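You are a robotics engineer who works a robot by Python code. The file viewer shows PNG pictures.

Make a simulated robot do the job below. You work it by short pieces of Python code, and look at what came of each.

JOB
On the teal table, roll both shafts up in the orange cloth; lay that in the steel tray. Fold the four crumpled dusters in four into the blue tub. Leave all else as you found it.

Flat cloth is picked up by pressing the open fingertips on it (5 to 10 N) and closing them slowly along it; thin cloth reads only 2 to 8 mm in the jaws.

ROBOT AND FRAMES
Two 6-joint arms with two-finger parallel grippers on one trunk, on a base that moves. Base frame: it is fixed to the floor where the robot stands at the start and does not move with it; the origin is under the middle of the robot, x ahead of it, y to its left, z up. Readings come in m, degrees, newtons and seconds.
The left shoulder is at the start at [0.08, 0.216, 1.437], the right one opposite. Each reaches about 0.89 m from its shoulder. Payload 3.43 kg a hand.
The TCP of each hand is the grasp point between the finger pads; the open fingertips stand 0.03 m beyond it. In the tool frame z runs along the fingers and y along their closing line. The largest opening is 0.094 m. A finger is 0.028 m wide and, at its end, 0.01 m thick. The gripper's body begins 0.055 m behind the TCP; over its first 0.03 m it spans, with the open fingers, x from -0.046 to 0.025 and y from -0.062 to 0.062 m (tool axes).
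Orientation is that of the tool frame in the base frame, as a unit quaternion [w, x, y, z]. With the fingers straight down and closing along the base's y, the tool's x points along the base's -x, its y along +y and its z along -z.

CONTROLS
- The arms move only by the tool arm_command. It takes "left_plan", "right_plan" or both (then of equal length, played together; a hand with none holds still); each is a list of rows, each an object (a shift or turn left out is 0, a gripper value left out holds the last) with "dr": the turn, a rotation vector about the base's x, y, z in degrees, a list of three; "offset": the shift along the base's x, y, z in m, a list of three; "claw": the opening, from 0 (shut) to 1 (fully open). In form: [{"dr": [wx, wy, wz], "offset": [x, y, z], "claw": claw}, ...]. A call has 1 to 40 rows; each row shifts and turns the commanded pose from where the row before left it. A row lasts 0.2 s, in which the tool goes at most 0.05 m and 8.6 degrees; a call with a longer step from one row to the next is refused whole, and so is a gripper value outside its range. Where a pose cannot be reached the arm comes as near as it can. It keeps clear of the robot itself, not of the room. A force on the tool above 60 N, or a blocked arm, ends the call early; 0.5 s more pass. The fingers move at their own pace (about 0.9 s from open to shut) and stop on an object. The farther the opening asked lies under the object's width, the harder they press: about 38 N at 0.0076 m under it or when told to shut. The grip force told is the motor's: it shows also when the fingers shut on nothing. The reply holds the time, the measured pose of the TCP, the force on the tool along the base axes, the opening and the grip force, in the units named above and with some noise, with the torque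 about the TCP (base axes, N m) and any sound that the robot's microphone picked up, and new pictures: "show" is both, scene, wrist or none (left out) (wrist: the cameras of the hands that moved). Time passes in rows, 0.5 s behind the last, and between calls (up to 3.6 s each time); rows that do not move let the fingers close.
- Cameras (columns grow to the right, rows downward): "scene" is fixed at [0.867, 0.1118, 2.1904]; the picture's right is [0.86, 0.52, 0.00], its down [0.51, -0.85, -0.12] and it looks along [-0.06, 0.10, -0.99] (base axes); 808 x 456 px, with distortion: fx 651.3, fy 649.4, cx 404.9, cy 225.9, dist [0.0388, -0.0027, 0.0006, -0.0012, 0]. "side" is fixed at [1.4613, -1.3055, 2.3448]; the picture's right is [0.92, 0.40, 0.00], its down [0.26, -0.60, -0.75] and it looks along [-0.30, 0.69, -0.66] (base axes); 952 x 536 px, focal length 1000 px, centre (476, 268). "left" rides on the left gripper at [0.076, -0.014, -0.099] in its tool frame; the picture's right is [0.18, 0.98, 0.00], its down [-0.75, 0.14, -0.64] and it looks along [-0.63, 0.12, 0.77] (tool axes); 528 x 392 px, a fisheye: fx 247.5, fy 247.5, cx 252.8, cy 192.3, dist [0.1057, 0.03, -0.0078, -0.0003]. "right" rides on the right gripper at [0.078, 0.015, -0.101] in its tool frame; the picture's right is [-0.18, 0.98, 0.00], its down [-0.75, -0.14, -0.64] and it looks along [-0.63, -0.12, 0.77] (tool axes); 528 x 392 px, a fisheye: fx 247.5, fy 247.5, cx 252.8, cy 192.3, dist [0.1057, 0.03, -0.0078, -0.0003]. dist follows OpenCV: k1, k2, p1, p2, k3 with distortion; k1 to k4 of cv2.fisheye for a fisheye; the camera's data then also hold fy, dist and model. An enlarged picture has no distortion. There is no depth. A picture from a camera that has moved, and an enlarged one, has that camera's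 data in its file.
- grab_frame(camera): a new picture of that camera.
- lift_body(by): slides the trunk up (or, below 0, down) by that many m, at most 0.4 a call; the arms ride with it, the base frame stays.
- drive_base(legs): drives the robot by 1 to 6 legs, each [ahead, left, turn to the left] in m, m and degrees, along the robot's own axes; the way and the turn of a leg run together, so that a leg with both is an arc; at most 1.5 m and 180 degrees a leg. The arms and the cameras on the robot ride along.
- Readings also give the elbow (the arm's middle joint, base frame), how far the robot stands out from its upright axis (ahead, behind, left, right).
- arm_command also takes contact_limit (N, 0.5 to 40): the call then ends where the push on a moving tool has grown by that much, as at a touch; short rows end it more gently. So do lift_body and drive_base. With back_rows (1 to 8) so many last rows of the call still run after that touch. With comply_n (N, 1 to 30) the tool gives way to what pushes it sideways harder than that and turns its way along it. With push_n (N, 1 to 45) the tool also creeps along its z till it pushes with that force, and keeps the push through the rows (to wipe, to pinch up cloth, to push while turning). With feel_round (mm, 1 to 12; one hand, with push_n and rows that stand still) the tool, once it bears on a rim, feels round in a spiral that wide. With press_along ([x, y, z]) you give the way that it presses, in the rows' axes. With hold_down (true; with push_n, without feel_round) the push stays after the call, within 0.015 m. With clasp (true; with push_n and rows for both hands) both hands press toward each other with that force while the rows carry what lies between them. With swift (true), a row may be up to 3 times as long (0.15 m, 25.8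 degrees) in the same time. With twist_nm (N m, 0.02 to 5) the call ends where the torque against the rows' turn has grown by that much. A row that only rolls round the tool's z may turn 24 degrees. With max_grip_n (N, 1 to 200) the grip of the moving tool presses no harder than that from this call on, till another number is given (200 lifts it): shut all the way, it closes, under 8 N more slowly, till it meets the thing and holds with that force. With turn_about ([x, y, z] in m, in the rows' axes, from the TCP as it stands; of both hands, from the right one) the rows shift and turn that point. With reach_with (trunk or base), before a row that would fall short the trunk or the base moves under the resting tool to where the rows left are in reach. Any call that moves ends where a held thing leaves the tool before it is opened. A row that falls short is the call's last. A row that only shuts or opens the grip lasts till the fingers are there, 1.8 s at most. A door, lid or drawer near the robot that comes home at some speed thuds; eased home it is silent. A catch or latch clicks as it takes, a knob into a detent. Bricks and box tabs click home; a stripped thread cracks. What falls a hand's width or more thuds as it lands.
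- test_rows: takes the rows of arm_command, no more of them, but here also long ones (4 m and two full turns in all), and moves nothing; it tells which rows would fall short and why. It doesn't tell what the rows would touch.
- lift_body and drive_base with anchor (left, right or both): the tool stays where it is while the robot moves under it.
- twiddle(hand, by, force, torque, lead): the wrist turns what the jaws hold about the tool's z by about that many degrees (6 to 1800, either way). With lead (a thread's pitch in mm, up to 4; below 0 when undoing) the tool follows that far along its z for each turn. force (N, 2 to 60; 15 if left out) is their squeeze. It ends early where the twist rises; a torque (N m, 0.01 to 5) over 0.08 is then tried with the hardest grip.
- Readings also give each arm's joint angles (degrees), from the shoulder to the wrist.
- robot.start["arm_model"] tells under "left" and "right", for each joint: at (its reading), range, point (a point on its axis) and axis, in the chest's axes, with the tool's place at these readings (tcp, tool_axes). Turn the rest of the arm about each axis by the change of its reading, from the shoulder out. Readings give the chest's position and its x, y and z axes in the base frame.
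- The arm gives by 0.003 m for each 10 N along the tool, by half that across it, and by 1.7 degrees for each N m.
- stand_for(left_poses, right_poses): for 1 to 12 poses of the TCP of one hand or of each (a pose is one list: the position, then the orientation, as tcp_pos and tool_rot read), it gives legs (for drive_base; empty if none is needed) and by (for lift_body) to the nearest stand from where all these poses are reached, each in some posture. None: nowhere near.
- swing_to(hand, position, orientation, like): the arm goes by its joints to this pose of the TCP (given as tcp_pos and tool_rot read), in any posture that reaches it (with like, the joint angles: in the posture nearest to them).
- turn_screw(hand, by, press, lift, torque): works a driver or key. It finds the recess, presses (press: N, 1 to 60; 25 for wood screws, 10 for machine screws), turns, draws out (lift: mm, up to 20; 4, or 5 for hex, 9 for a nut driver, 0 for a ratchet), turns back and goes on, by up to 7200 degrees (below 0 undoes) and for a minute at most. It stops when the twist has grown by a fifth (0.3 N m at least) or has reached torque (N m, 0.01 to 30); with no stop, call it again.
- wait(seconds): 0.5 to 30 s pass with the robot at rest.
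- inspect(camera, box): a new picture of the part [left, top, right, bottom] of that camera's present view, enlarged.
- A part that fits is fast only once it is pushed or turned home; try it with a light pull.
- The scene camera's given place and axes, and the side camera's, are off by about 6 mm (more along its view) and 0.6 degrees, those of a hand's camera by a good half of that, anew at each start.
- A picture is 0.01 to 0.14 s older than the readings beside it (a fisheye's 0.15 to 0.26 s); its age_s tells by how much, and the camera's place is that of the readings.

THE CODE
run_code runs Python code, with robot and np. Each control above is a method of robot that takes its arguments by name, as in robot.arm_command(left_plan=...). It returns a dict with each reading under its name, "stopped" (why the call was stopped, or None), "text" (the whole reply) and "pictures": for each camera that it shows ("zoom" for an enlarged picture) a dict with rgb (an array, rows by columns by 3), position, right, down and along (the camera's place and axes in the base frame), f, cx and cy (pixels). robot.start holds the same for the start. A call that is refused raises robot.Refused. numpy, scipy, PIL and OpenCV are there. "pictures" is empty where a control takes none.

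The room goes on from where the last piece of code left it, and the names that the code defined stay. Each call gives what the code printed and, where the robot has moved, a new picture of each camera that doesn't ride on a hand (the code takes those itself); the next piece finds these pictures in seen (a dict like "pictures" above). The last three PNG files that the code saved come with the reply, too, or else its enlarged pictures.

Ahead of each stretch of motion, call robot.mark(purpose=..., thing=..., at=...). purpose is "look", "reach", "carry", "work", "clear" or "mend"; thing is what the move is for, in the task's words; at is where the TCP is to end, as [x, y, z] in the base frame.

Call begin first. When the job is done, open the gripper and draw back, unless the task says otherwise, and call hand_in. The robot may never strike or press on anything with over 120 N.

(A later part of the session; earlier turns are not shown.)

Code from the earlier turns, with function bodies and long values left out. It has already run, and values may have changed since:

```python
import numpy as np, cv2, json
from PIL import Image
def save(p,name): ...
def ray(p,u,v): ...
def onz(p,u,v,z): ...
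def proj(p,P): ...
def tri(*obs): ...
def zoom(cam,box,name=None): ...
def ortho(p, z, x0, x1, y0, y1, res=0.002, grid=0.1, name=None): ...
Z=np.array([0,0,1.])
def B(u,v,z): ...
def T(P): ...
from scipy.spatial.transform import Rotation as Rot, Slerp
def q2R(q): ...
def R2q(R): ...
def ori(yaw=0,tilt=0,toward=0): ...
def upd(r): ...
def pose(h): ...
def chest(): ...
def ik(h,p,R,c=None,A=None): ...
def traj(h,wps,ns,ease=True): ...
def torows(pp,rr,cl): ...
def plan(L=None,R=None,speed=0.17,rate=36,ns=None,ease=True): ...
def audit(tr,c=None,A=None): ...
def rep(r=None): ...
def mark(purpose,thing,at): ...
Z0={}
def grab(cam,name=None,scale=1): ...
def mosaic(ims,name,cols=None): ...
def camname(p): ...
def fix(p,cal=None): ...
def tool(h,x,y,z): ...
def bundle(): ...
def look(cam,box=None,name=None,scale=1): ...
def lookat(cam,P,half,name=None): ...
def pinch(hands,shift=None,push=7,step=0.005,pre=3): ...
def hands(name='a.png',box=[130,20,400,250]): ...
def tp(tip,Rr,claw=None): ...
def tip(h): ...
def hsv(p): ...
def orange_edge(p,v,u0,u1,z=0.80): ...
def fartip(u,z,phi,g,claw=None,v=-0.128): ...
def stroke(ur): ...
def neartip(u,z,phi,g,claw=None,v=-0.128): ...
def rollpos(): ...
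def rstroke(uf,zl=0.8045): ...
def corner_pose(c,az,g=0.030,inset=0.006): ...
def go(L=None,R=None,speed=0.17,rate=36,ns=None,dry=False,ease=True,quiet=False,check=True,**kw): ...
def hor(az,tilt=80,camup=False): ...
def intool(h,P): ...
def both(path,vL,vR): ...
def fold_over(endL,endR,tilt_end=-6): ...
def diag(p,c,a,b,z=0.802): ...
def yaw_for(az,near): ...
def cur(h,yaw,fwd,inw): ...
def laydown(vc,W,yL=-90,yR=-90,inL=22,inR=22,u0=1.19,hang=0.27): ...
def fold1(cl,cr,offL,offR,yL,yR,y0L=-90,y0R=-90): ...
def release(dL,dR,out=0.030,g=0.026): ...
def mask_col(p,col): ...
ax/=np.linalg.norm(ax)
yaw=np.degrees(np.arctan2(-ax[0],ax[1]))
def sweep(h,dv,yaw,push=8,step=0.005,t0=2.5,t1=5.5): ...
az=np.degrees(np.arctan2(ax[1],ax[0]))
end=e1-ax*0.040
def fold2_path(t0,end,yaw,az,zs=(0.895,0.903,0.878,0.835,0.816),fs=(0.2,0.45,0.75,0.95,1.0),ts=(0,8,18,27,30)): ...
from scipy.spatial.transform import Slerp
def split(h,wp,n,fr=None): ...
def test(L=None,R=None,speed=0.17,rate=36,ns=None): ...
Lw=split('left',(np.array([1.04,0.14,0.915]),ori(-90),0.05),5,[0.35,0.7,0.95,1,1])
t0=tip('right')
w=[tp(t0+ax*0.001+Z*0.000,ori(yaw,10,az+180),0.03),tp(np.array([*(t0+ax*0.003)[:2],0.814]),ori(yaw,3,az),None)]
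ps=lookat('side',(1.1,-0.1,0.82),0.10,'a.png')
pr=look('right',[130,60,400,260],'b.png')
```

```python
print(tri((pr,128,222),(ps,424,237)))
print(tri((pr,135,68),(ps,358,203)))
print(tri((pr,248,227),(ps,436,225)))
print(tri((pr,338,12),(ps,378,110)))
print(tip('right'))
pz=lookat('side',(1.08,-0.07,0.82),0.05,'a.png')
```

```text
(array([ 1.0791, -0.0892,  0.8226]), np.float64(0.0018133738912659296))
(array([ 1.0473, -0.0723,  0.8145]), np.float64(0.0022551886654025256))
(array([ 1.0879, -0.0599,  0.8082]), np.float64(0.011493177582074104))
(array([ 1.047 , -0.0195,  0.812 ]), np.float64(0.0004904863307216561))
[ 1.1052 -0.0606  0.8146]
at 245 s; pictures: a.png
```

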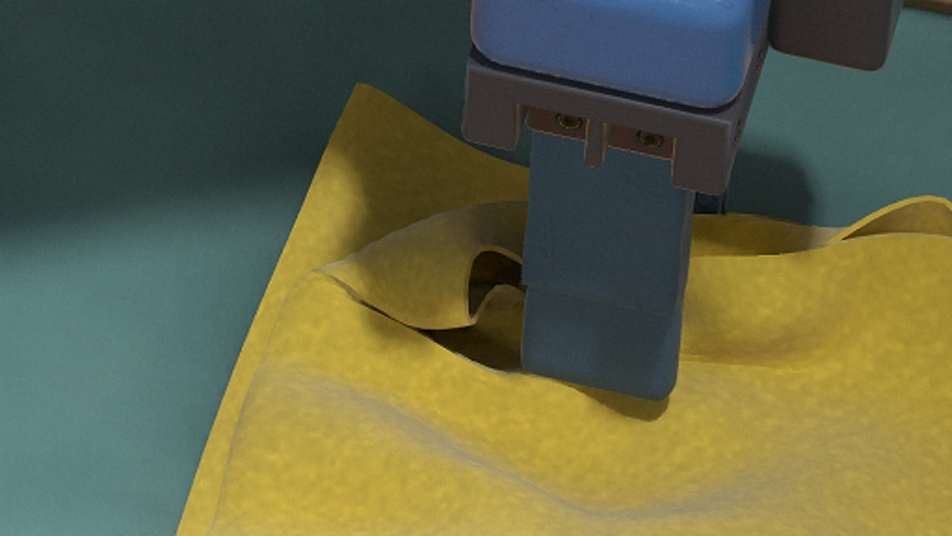

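```python
Rr=ori(yaw,3,az)
w=[tp((1.092,-0.052,0.8125),Rr),tp((1.074,-0.028,0.8125),Rr),tp((1.060,-0.002,0.816),Rr),tp((1.058,0.004,0.85),Rr)]
mark('work','yellow duster',w[-1][0])
go(R=w,speed=0.08)
ps=lookat('side',(1.1,-0.1,0.82),0.10,'a.png')
pr=look('right',None,'b.png',2)
```

```text
left [1.0401 0.1398 0.9149] z [ 0.  0. -1.] F [-0.2  0.1  0.8] gap 0.0497 grip 0.1
right [1.0582 0.0027 0.8795] z [ 0.    0.05 -1.  ] F [ 0.1 -0.4  2.2] gap 0.0299 grip 0.1
  > right joints allow a turn about the tool's z of: [130.0, -210.0]
at 247 s; pictures: scene, side, a.png, b.png
```

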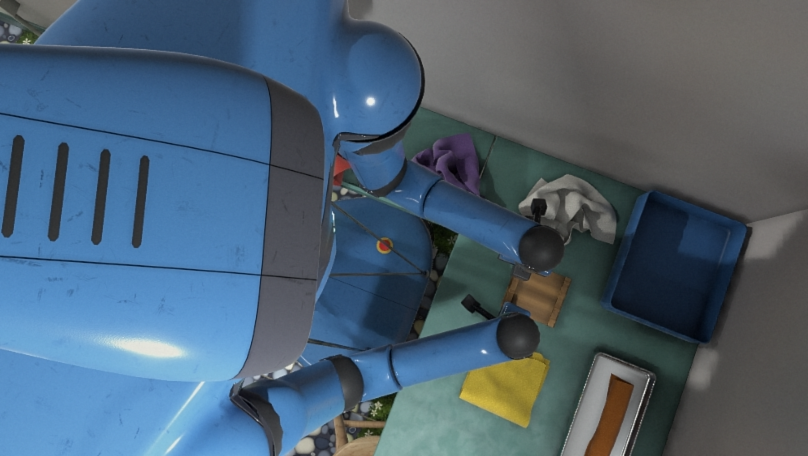

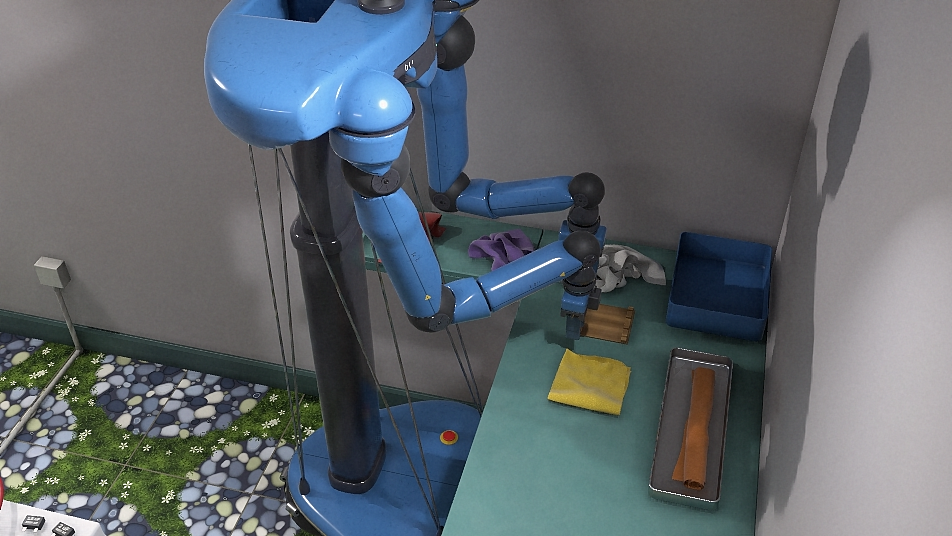

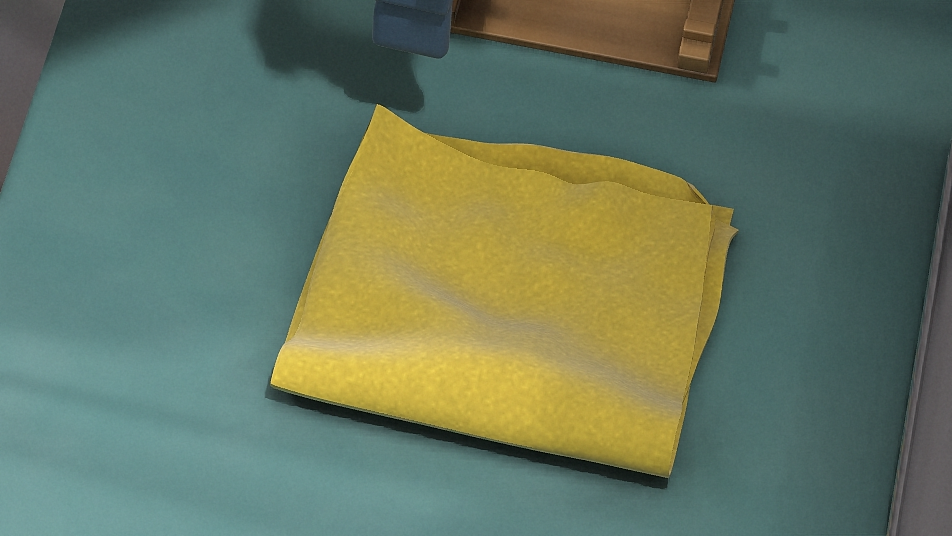

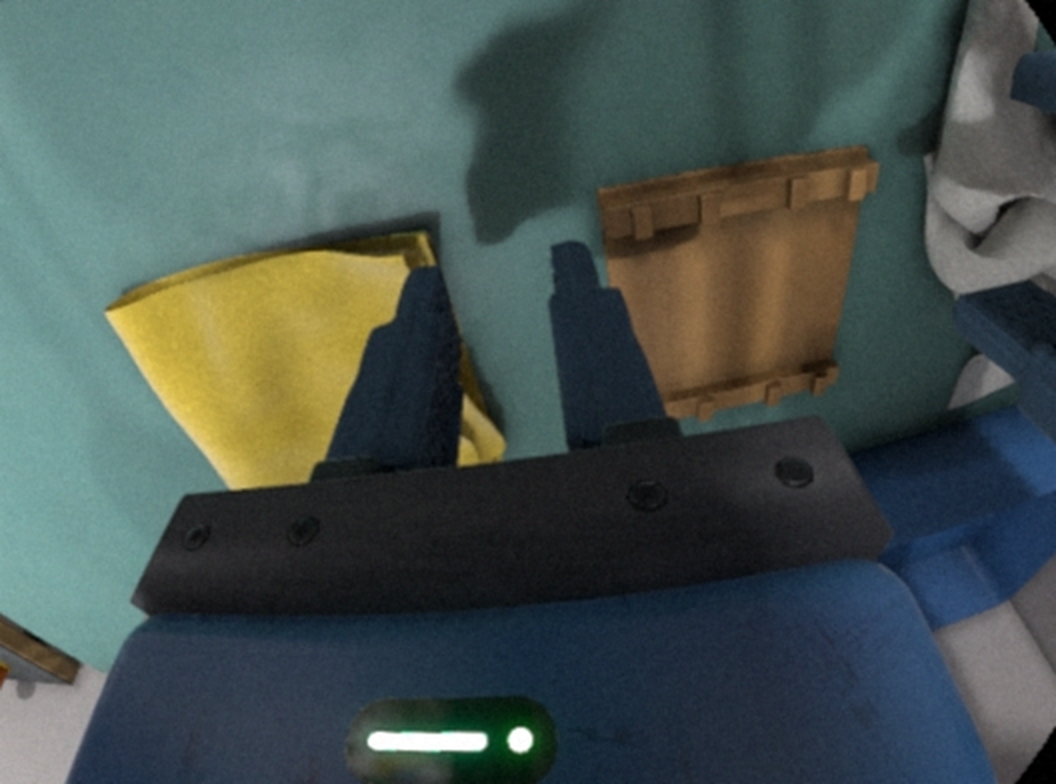

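```python
pc=lookat('scene',(1.1,-0.1,0.81),0.12,'a.png')
pt=lookat('scene',(1.347,0.25,0.83),0.16,'b.png')
pt2=lookat('side',(1.347,0.25,0.83),0.14,'c.png')
for q in [(272,383),(668,478),(377,105),(733,208)]: print(onz(ps,*q,0.808))
```

```text
[ 1.0353 -0.1621  0.808 ]
[ 1.182  -0.1707  0.808 ]
[ 1.0461 -0.0129  0.808 ]
[ 1.1861 -0.0325  0.808 ]
at 247 s; pictures: a.png, b.png, c.png
```

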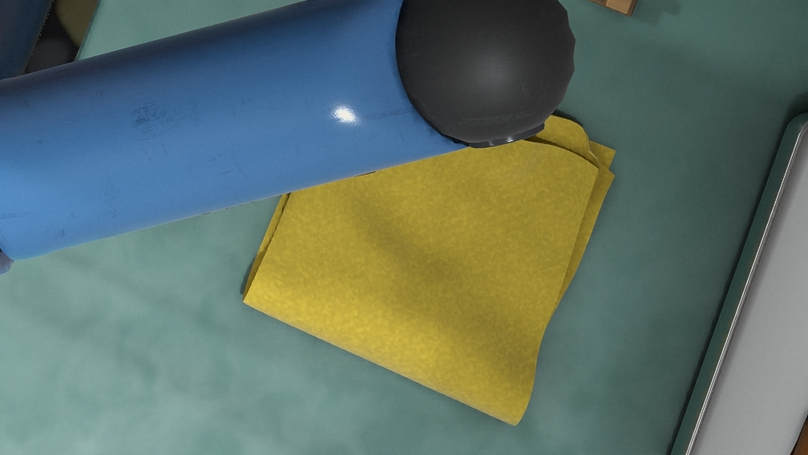

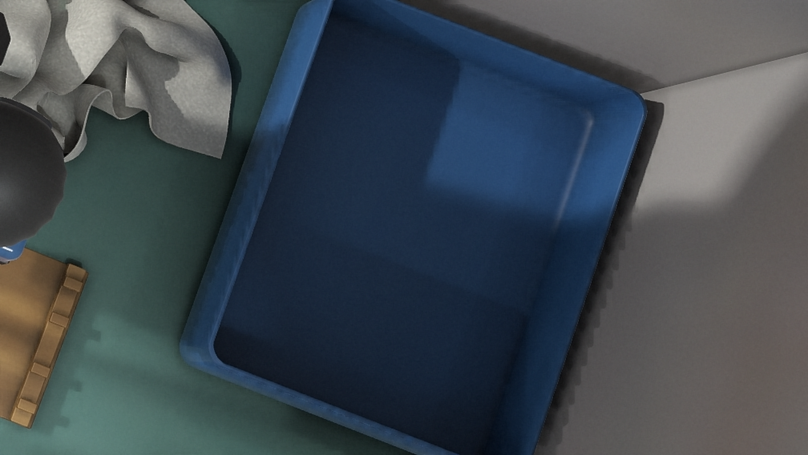

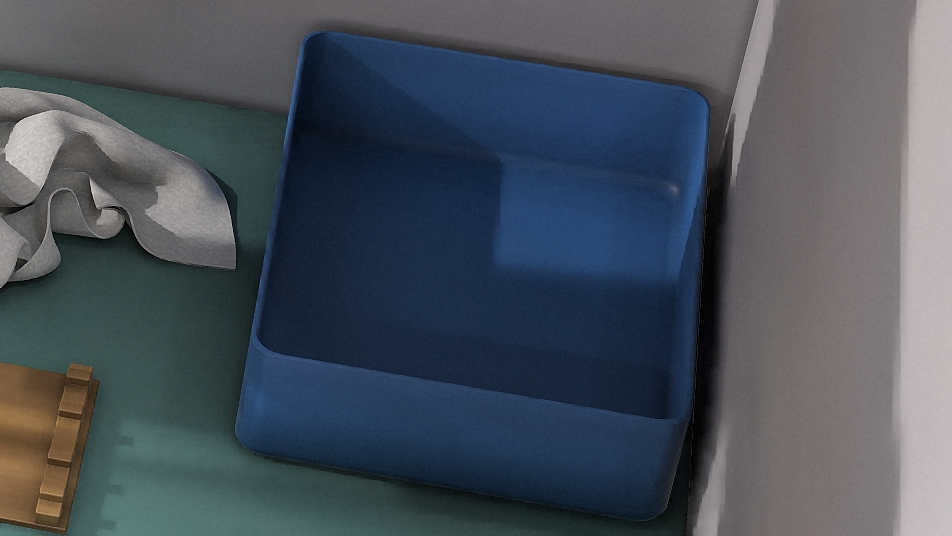

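```python
s1,e1=tri((ps,272,383),(pc,243,302)); s2,e2=tri((ps,670,476),(pc,518,425)); print(s1,e1,s2,e2)
print(onz(pc,380,362,0.808))
def spine_pose(s1,s2,g=0.045,out=0.005,near=0,lean=3):
    m=(s1+s2)/2; e=s2-s1; e[2]=0; e/=np.linalg.norm(e); n=np.array([-e[1],e[0],0])
    a=np.degrees(np.arctan2(n[1],n[0])); y=yaw_for(a,near)
    c=m+n*(g/2-out); return c,n,a,y,ori(y,lean,a)
c,dv,az,yaw,Rg=spine_pose(s1,s2); print(c,dv,az,yaw)
Lw=[(np.array([1.06,0.10,0.93]),ori(-72),0.045),(np.array([1.10,-0.06,0.92]),ori(-25),None),tp((c[0],c[1],0.85),Rg),tp((c[0],c[1],0.820),Rg)]
Rw=[(np.array([1.08,-0.13,0.93]),ori(-3),None),(np.array([1.11,-0.31,0.96]),ori(0,5,0),None),(np.array([1.12,-0.38,0.97]),ori(0,10,0),None),(np.array([1.12,-0.38,0.97]),ori(0,10,0),None)]
test(Lw,Rw,0.2)
```

```text
[ 1.0355 -0.1641  0.8102] 9.699169462277317e-05 [ 1.1838 -0.1701  0.8092] 0.0013188943650907592
[ 1.1102 -0.1665  0.808 ]
[ 1.1103 -0.1496  0.8097] [0.0402 0.9992 0.    ] 87.69427421505264 -2.305725784947356
[4 7 4 1] every row is in reach
left jmin [ -43.   -6.   64.   -2. -115.  -82.] jmax [ -8.  26. 118.  -0. -93.  40.] elbow vmax 0.184 zmin 1.033 wrist vmax 0.140
right jmin [ -36.    3.   96.   -0. -115.  -19.] jmax [  21.    8.  115.    4. -102.   40.] elbow vmax -0.196 zmin 1.037 wrist vmax -0.007
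at 247 s; pictures: scene, side
```

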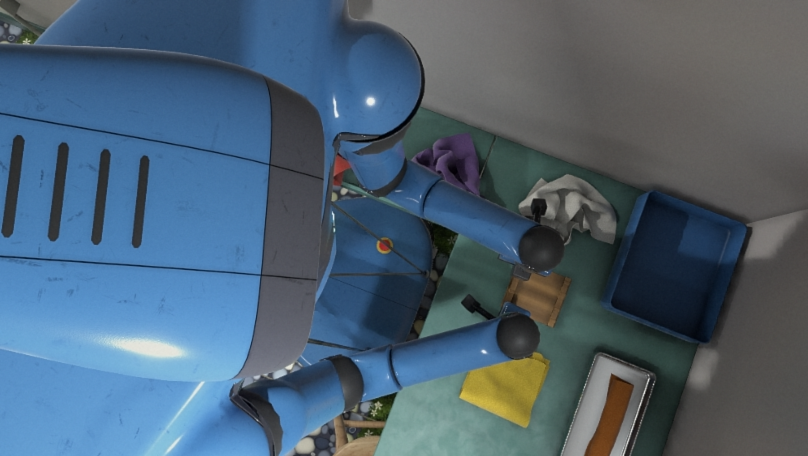

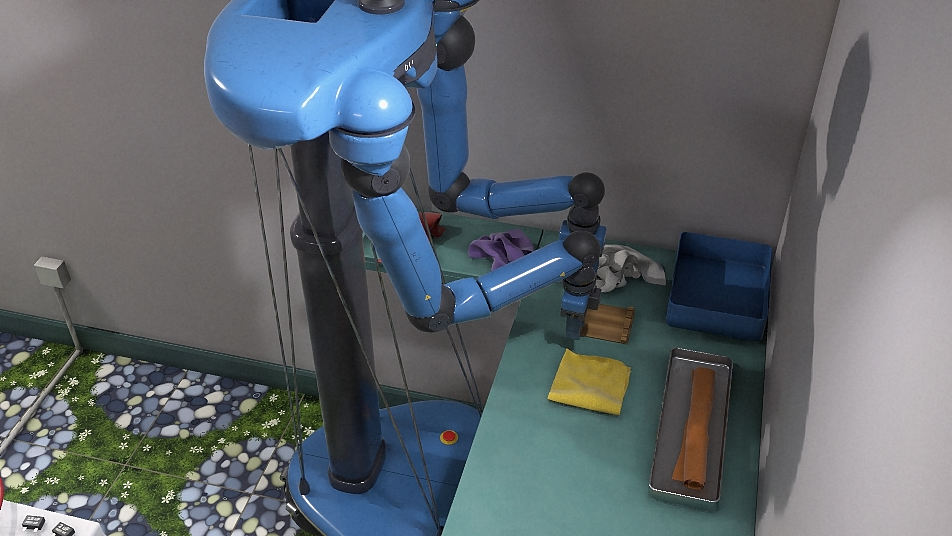

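```python
Lw[-1]=tp((c[0],c[1],0.812),Rg)
mark('reach','yellow duster',Lw[-1][0])
go(L=Lw,R=Rw,speed=[0.2,0.2,0.2,0.1])
ps=lookat('side',(1.1,-0.13,0.82),0.08,'a.png')
pl=look('left',[130,60,400,260],'b.png')
```

```text
left [ 1.1104 -0.1514  0.8414] z [-0.    0.05 -1.  ] F [-0.1 -1.1  0.9] gap 0.0449 grip 0.0
right [ 1.1208 -0.38    0.9695] z [ 0.17  0.   -0.99] F [-0.1  1.   0.7] gap 0.0299 grip 0.0
  > left joints allow a turn about the tool's z of: [210.0, -130.0]
  > right joints allow a turn about the tool's z of: [190.0, -150.0]
at 250 s; pictures: scene, side, a.png, b.png
```

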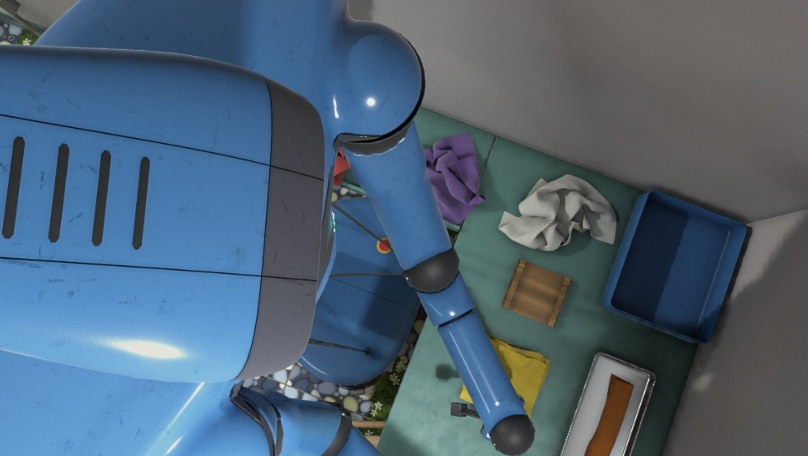

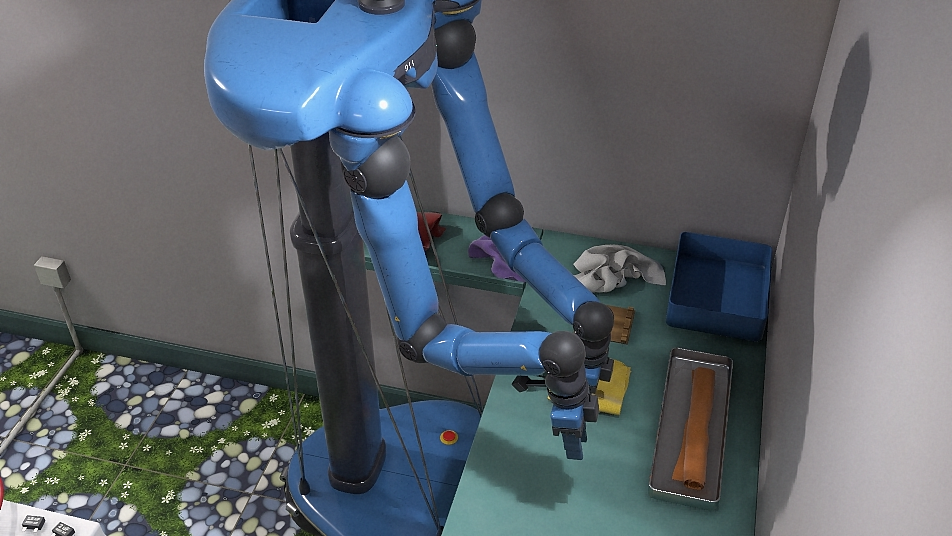

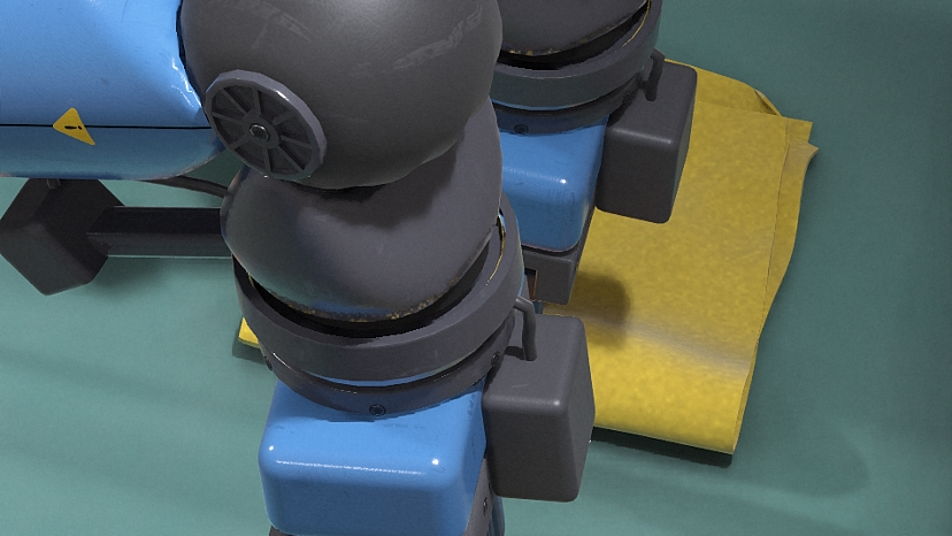

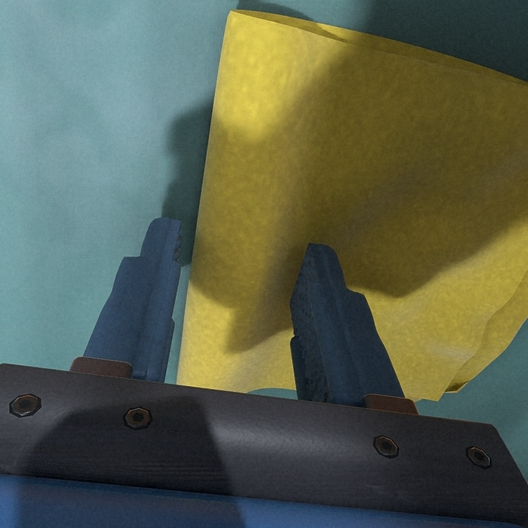

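```python
mark('reach','yellow duster',tp((c[0],c[1]+0.02,0.802),Rg)[0])
sweep('left',dv,yaw,push=8,t0=3,t1=5)
pl=look('left',[130,60,400,260],'b.png')
pc=lookat('scene',(1.1,-0.1,0.81),0.12,'a.png')
```

```text
left [ 1.1116 -0.1356  0.8365] z [ 0.01  0.08 -1.  ] F [-1.4 -4.7 11.6] gap 0.0055 grip 26.9
right [ 1.1197 -0.3799  0.9698] z [ 0.17  0.   -0.99] F [-0.1  1.4  0.6] gap 0.0299 grip 0.1
  > left joints allow a turn about the tool's z of: [210.0, -130.0]
at 254 s; pictures: scene, side, b.png, a.png
```

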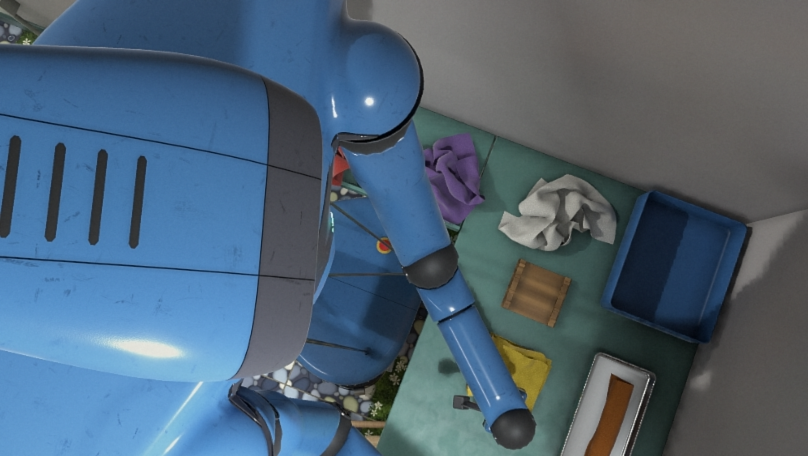

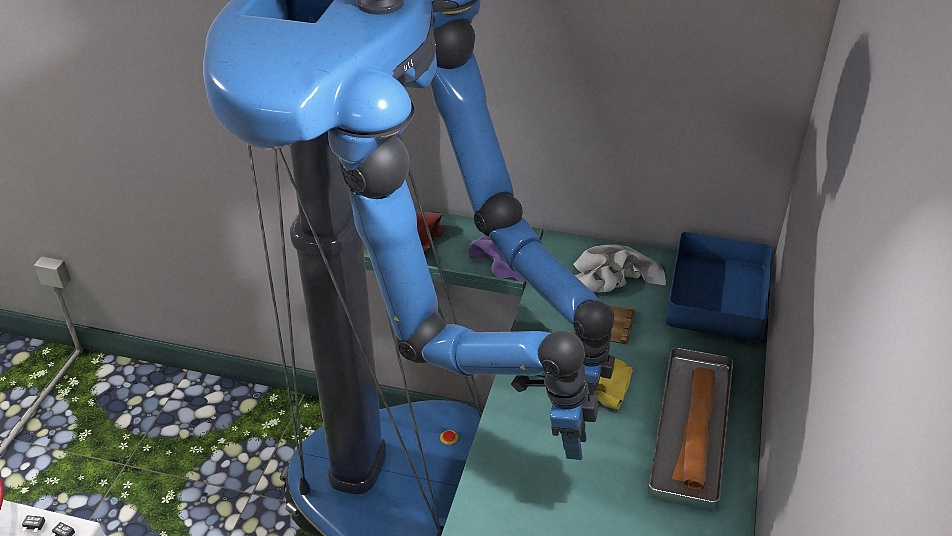

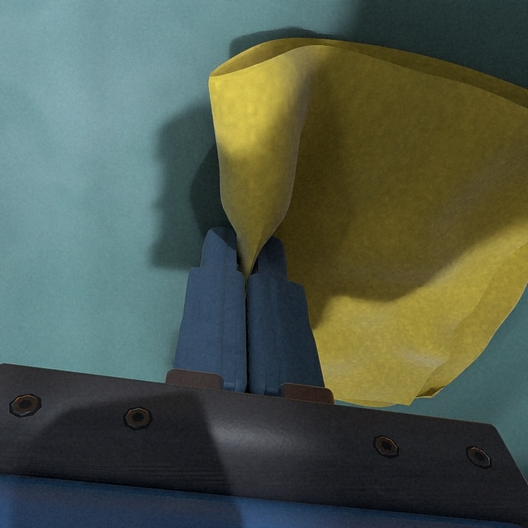

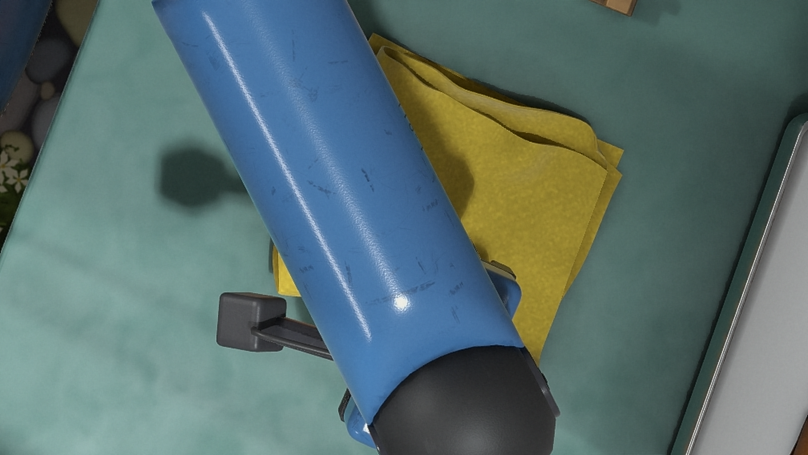

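```python
def to_tub(vt=0.25,zt=1.0):
    t0=tip('left')
    return [tp((t0[0]+0.003,t0[1]+0.025,0.865),ori(yaw,7,az-10)),tp((t0[0]+0.02,t0[1]+0.07,0.945),ori(-14,14,30)),
       tp((1.21,0.06,1.01),ori(-48,24,5)),tp((1.33,0.20,1.015),ori(-80,30,0)),tp((1.385,vt,zt),ori(-90,32,0))]
w=to_tub(); test(w,None,0.16)
mark('carry','yellow duster',w[-1][0])
go(L=w,speed=[0.12,0.14,0.17,0.17,0.10])
ps=lookat('side',(1.36,0.25,0.92),0.14,'a.png')
pl=look('left',None,'b.png',2)
pc=lookat('scene',(1.36,0.25,0.9),0.15,'c.png')
```

```text
[2 3 5 6 3] every row is in reach
left jmin [ -42.   15.   63.  -15. -111.  -97.] jmax [  7.  32. 113.   4. -81.  39.] elbow vmax 0.212 zmin 1.058 wrist vmax 0.250
left [1.3685 0.2534 1.0205] z [ 0.54  0.   -0.84] F [ 1.1 -0.7 -1. ] gap 0.0035 grip 37.9
right [ 1.1207 -0.3795  0.9696] z [ 0.17  0.   -0.99] F [-0.3  0.8  1.4] gap 0.0299 grip 0.1
  > left joints allow a turn about the tool's z of: [70.0, -260.0]
at 260 s; pictures: scene, side, a.png, b.png, c.png
```

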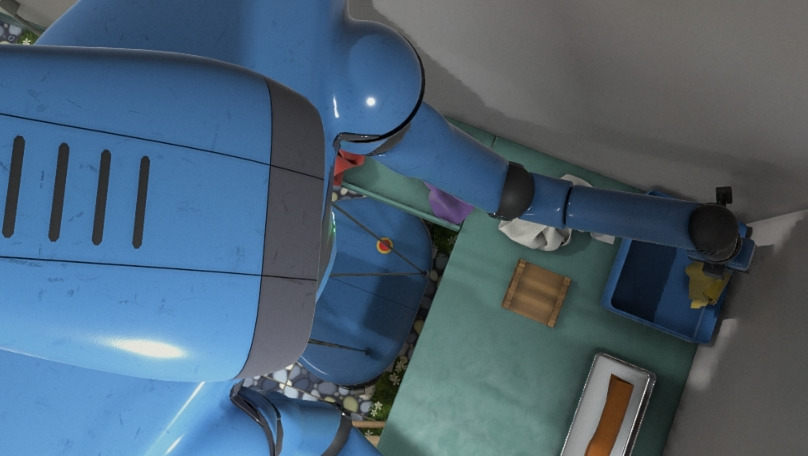

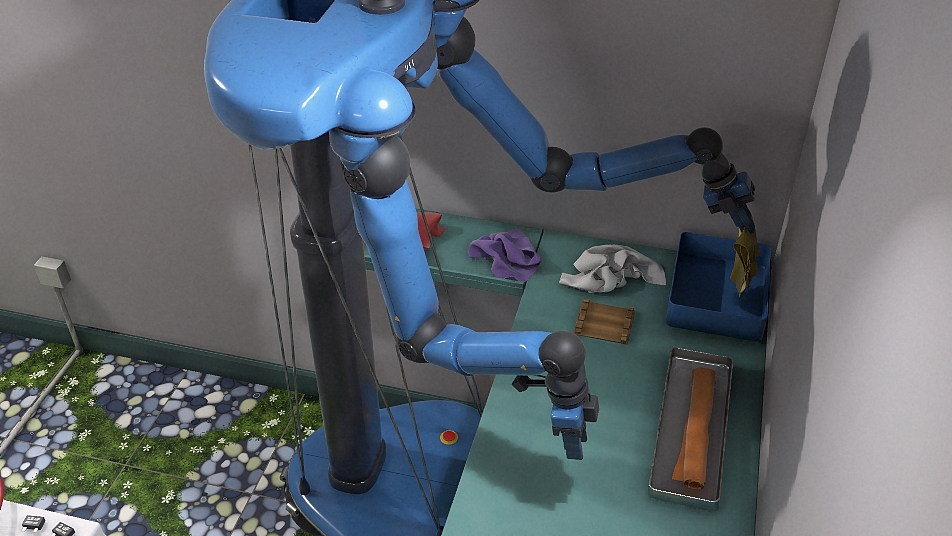

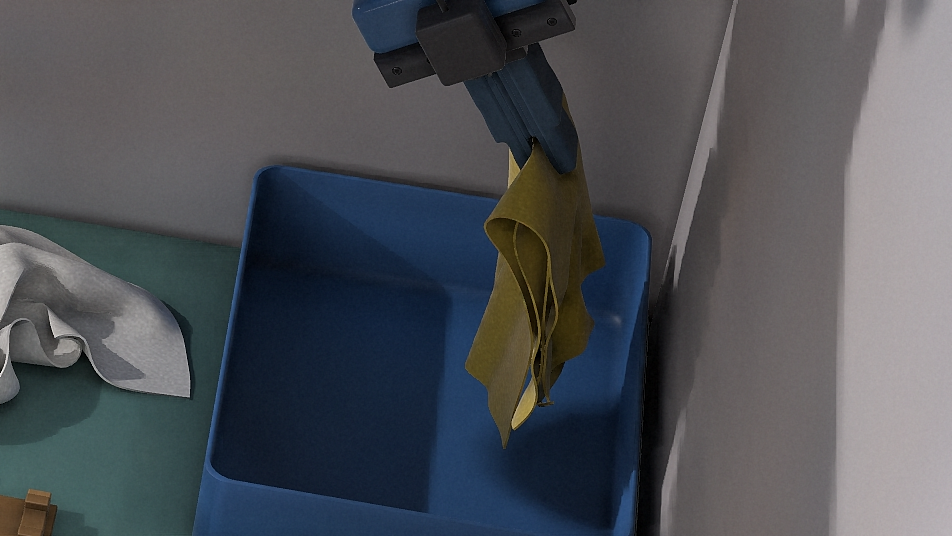

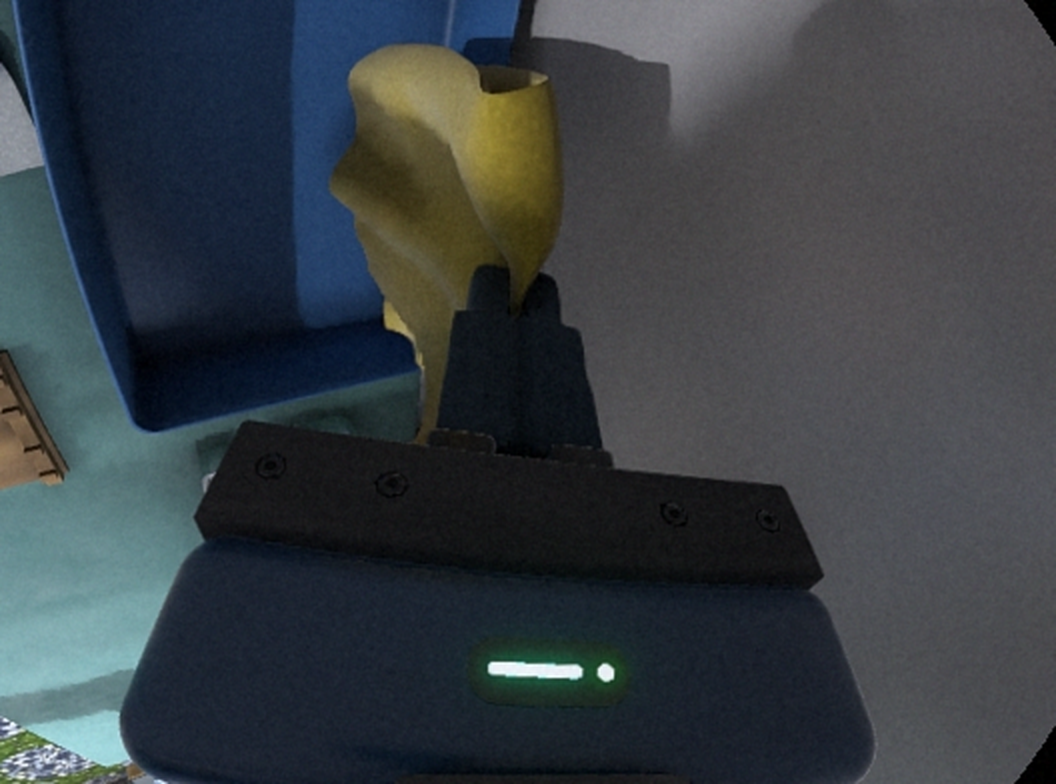

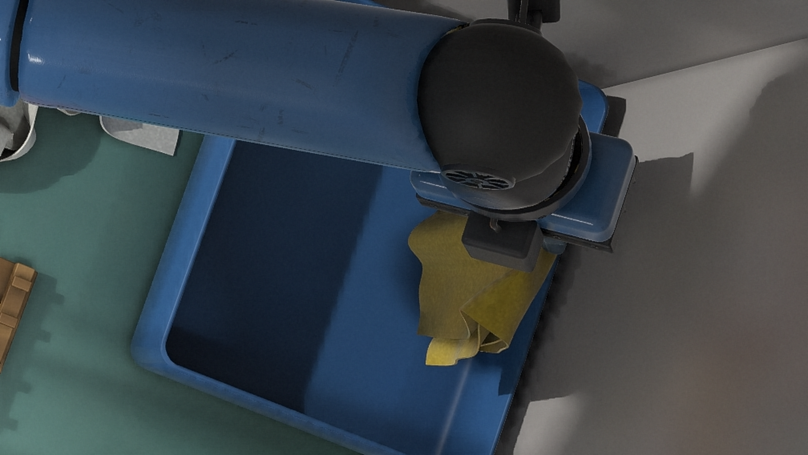

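```python
def lay_tub(vt=0.25,zf=0.805,L=0.135,ue=1.293):
    P=[(1.408,zf+L+0.028,33),(1.418,zf+L+0.003,33),(1.392,zf+L-0.022,30),(1.350,zf+0.068,22),(1.312,zf+0.030,13),(ue,zf+0.012,8)]
    return [tp((u,vt,z),ori(-90,t,0)) for u,z,t in P]
w=lay_tub(); test(w,None,0.1)
mark('carry','yellow duster',w[-1][0])
go(L=w,speed=[0.08,0.08,0.12,0.13,0.12,0.08],contact_limit=None) if False else go(L=w,speed=[0.08,0.08,0.12,0.13,0.12,0.08])
ps=lookat('side',(1.347,0.25,0.84),0.12,'a.png')
pl=look('left',None,'b.png',2)
pc=lookat('scene',(1.347,0.25,0.83),0.15,'c.png')
```

```text
[2 2 2 3 3 2] every row is in reach
left jmin [  7.  29.  57.   1. -80. -97.] jmax [  7.  35.  81.   4. -67. -97.] elbow vmax 0.213 zmin 1.100 wrist vmax 0.253
left [1.2889 0.2495 0.8474] z [ 0.14 -0.   -0.99] F [ 0.9 -0.3  2.1] gap 0.0035 grip 37.9
right [ 1.1207 -0.3798  0.9696] z [ 0.17  0.   -0.99] F [-0.4  0.7  1.4] gap 0.0299 grip 0.1
  > left joints allow a turn about the tool's z of: [70.0, -270.0]
at 263 s; pictures: scene, side, a.png, b.png, c.png
```

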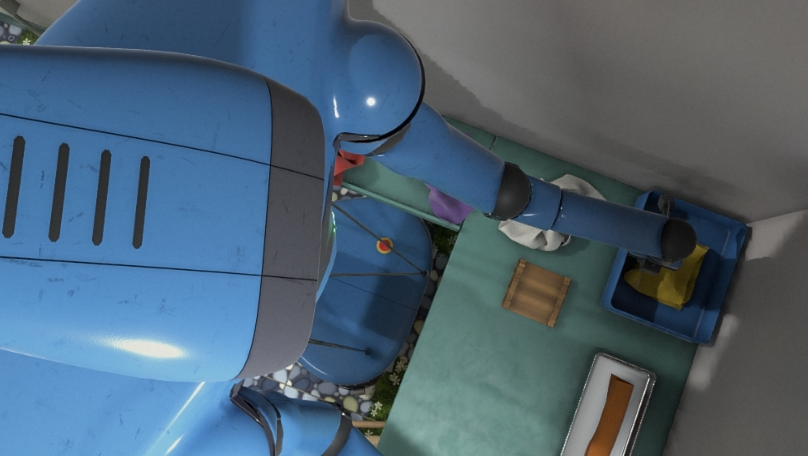

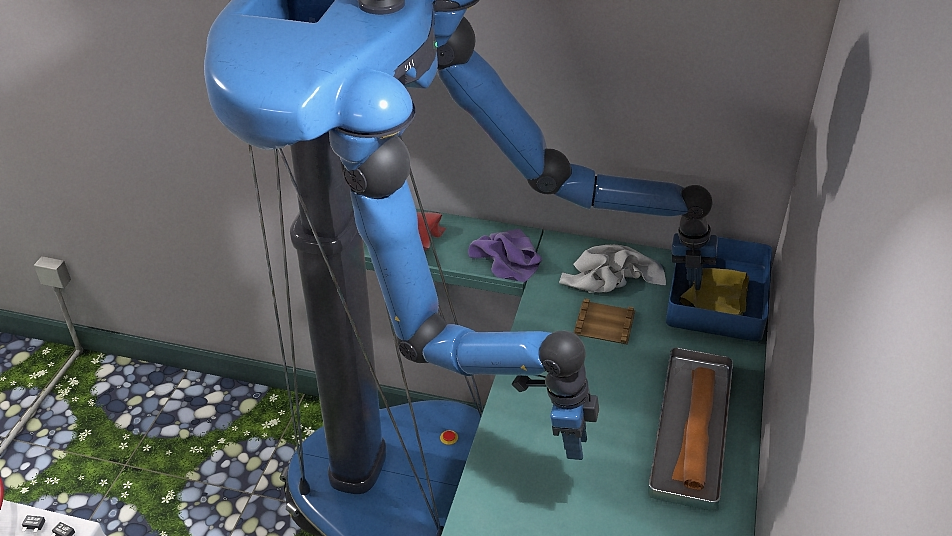

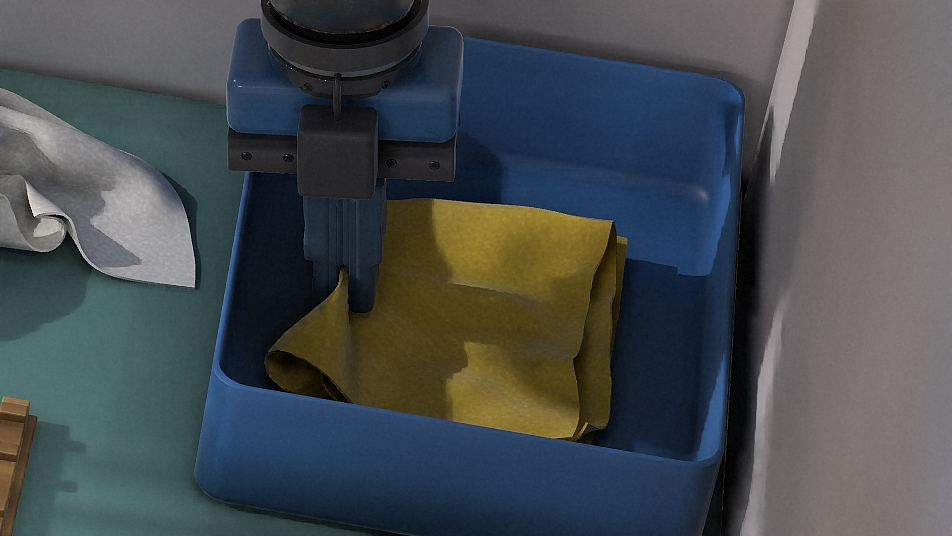

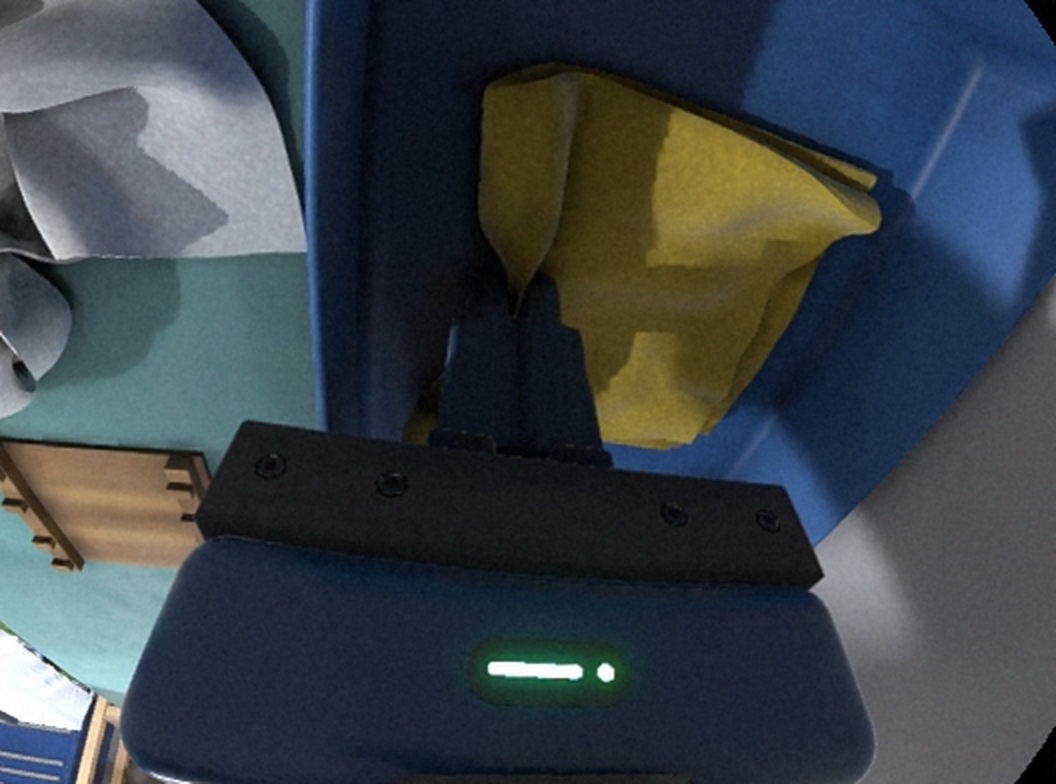

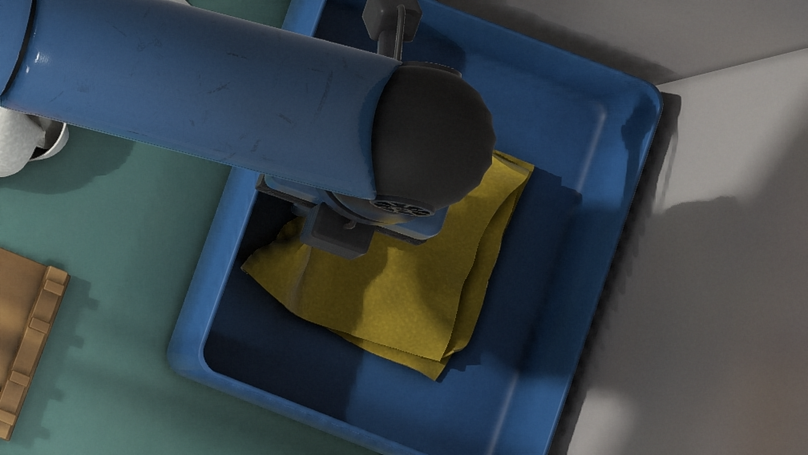

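```python
def rel_tub():
    t0=tip('left'); Rr=ori(-90,6,0)
    return [tp(t0+np.array([0.004,0,0]),Rr,0.024),tp(t0+np.array([0.003,0,0.02]),Rr),tp((t0[0]-0.005,t0[1],0.895),Rr)]
w=rel_tub()+[tp((1.22,0.23,0.91),ori(-80,3,0),0.032)]
mark('clear','yellow duster',w[-1][0])
go(L=w,speed=[0.05,0.08,0.15,0.15],ns=[3,2,3,3])
pc=lookat('scene',(1.24,0.25,0.82),0.17,'c.png')
ps=lookat('side',(1.24,0.25,0.83),0.14,'a.png')
pl=look('left',None,'b.png',2)
```

```text
left [1.218  0.2305 0.9389] z [ 0.05  0.   -1.  ] F [ 0.6 -1.4 -0.5] gap 0.0317 grip 0.1
right [ 1.1205 -0.3798  0.9697] z [ 0.17  0.   -0.99] F [0.1 1.2 1.6] gap 0.0299 grip 0.1
  > left joints allow a turn about the tool's z of: [80.0, -250.0]
at 266 s; pictures: scene, side, c.png, a.png, b.png
```

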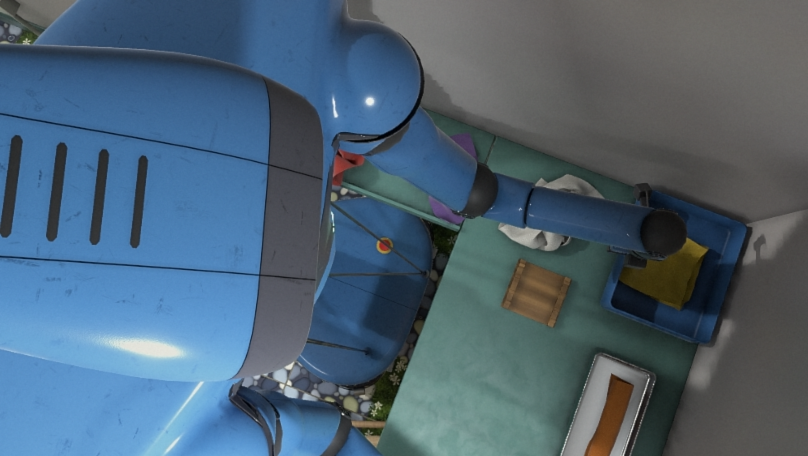

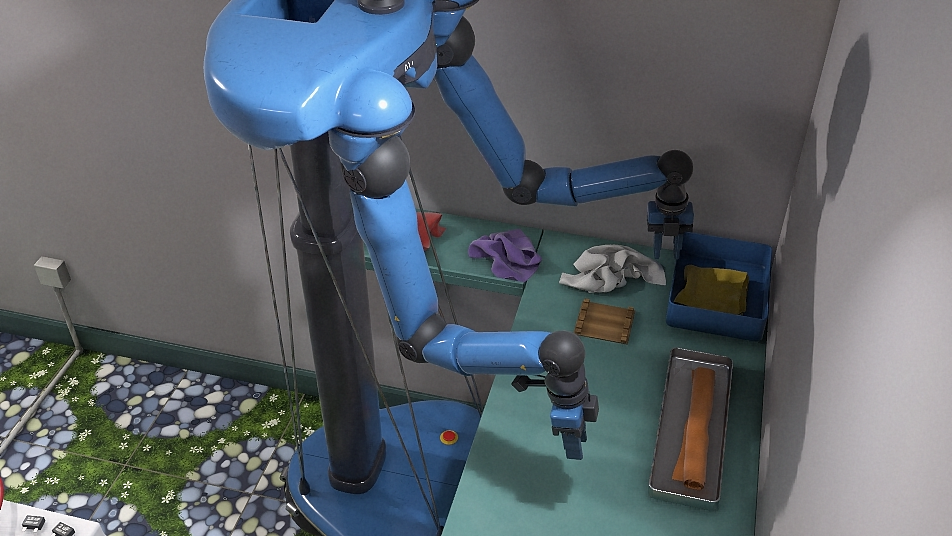

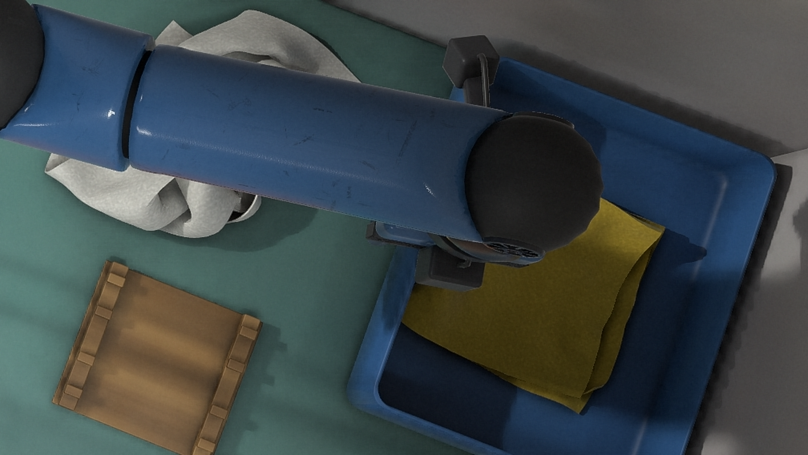

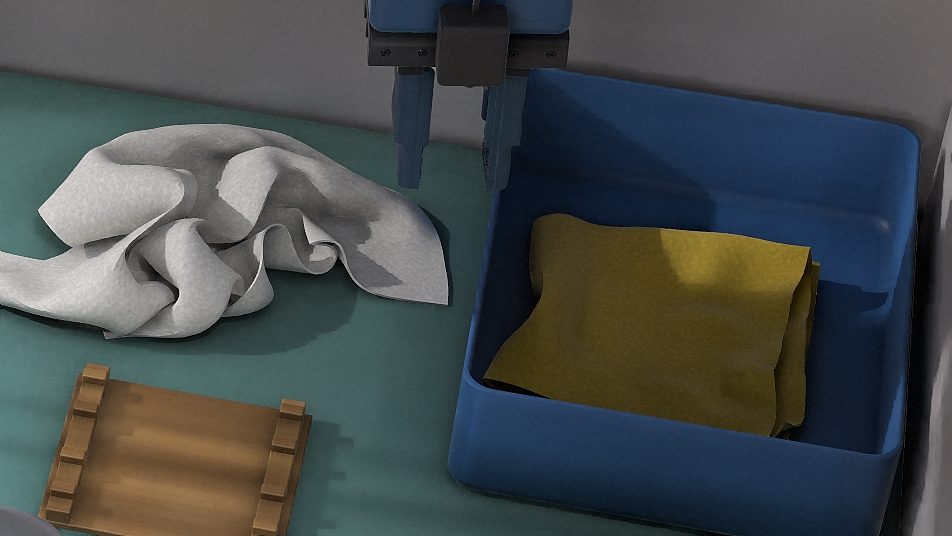

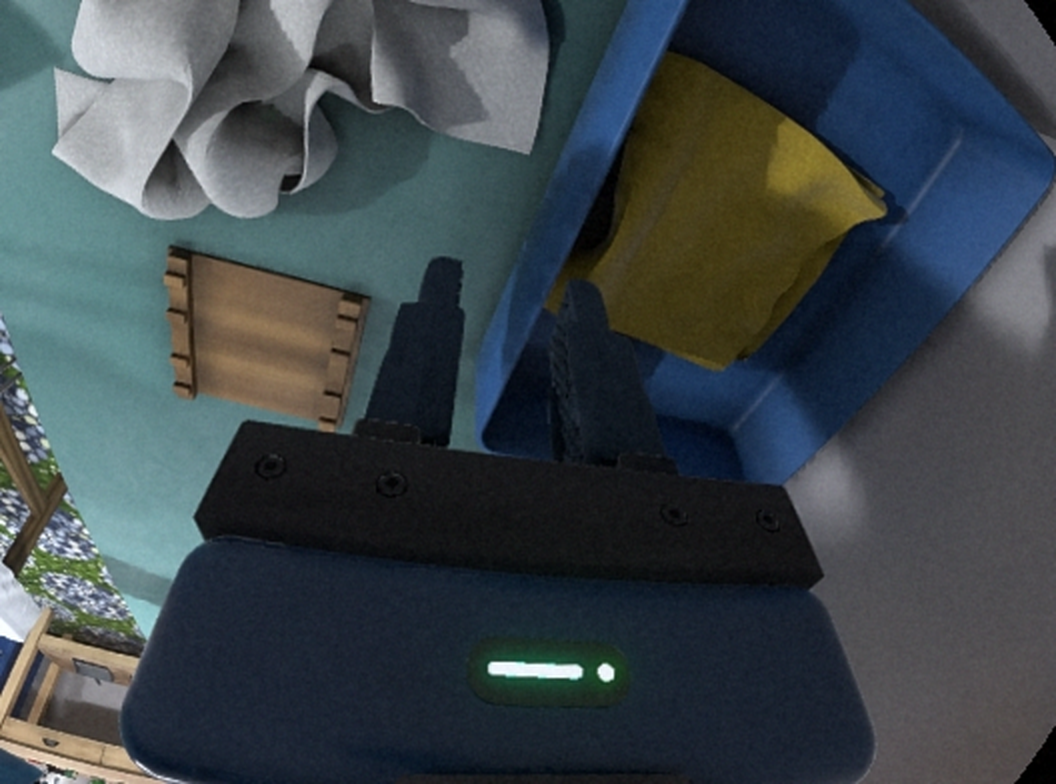

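```python
ps=lookat('side',(1.11,0.27,0.82),0.08,'a.png')
pl=look('left',[0,0,300,130],'b.png')
d=fix(Z0['d_gre']) if 'd_gre' in Z0 else None
Image.fromarray(np.asarray(Z0['s_gre']['rgb']).astype(np.uint8)).save('c.png')
print(list(Z0))
```

```text
['s_shaft', 'd_shaft', 's_red', 's_pur', 's_gre', 's_tub', 's_cloth', 'd_shelf', 'd_gre', 'd_tub', 'd_cloth', 'l_yel']
at 266 s; pictures: a.png, b.png, c.png
```

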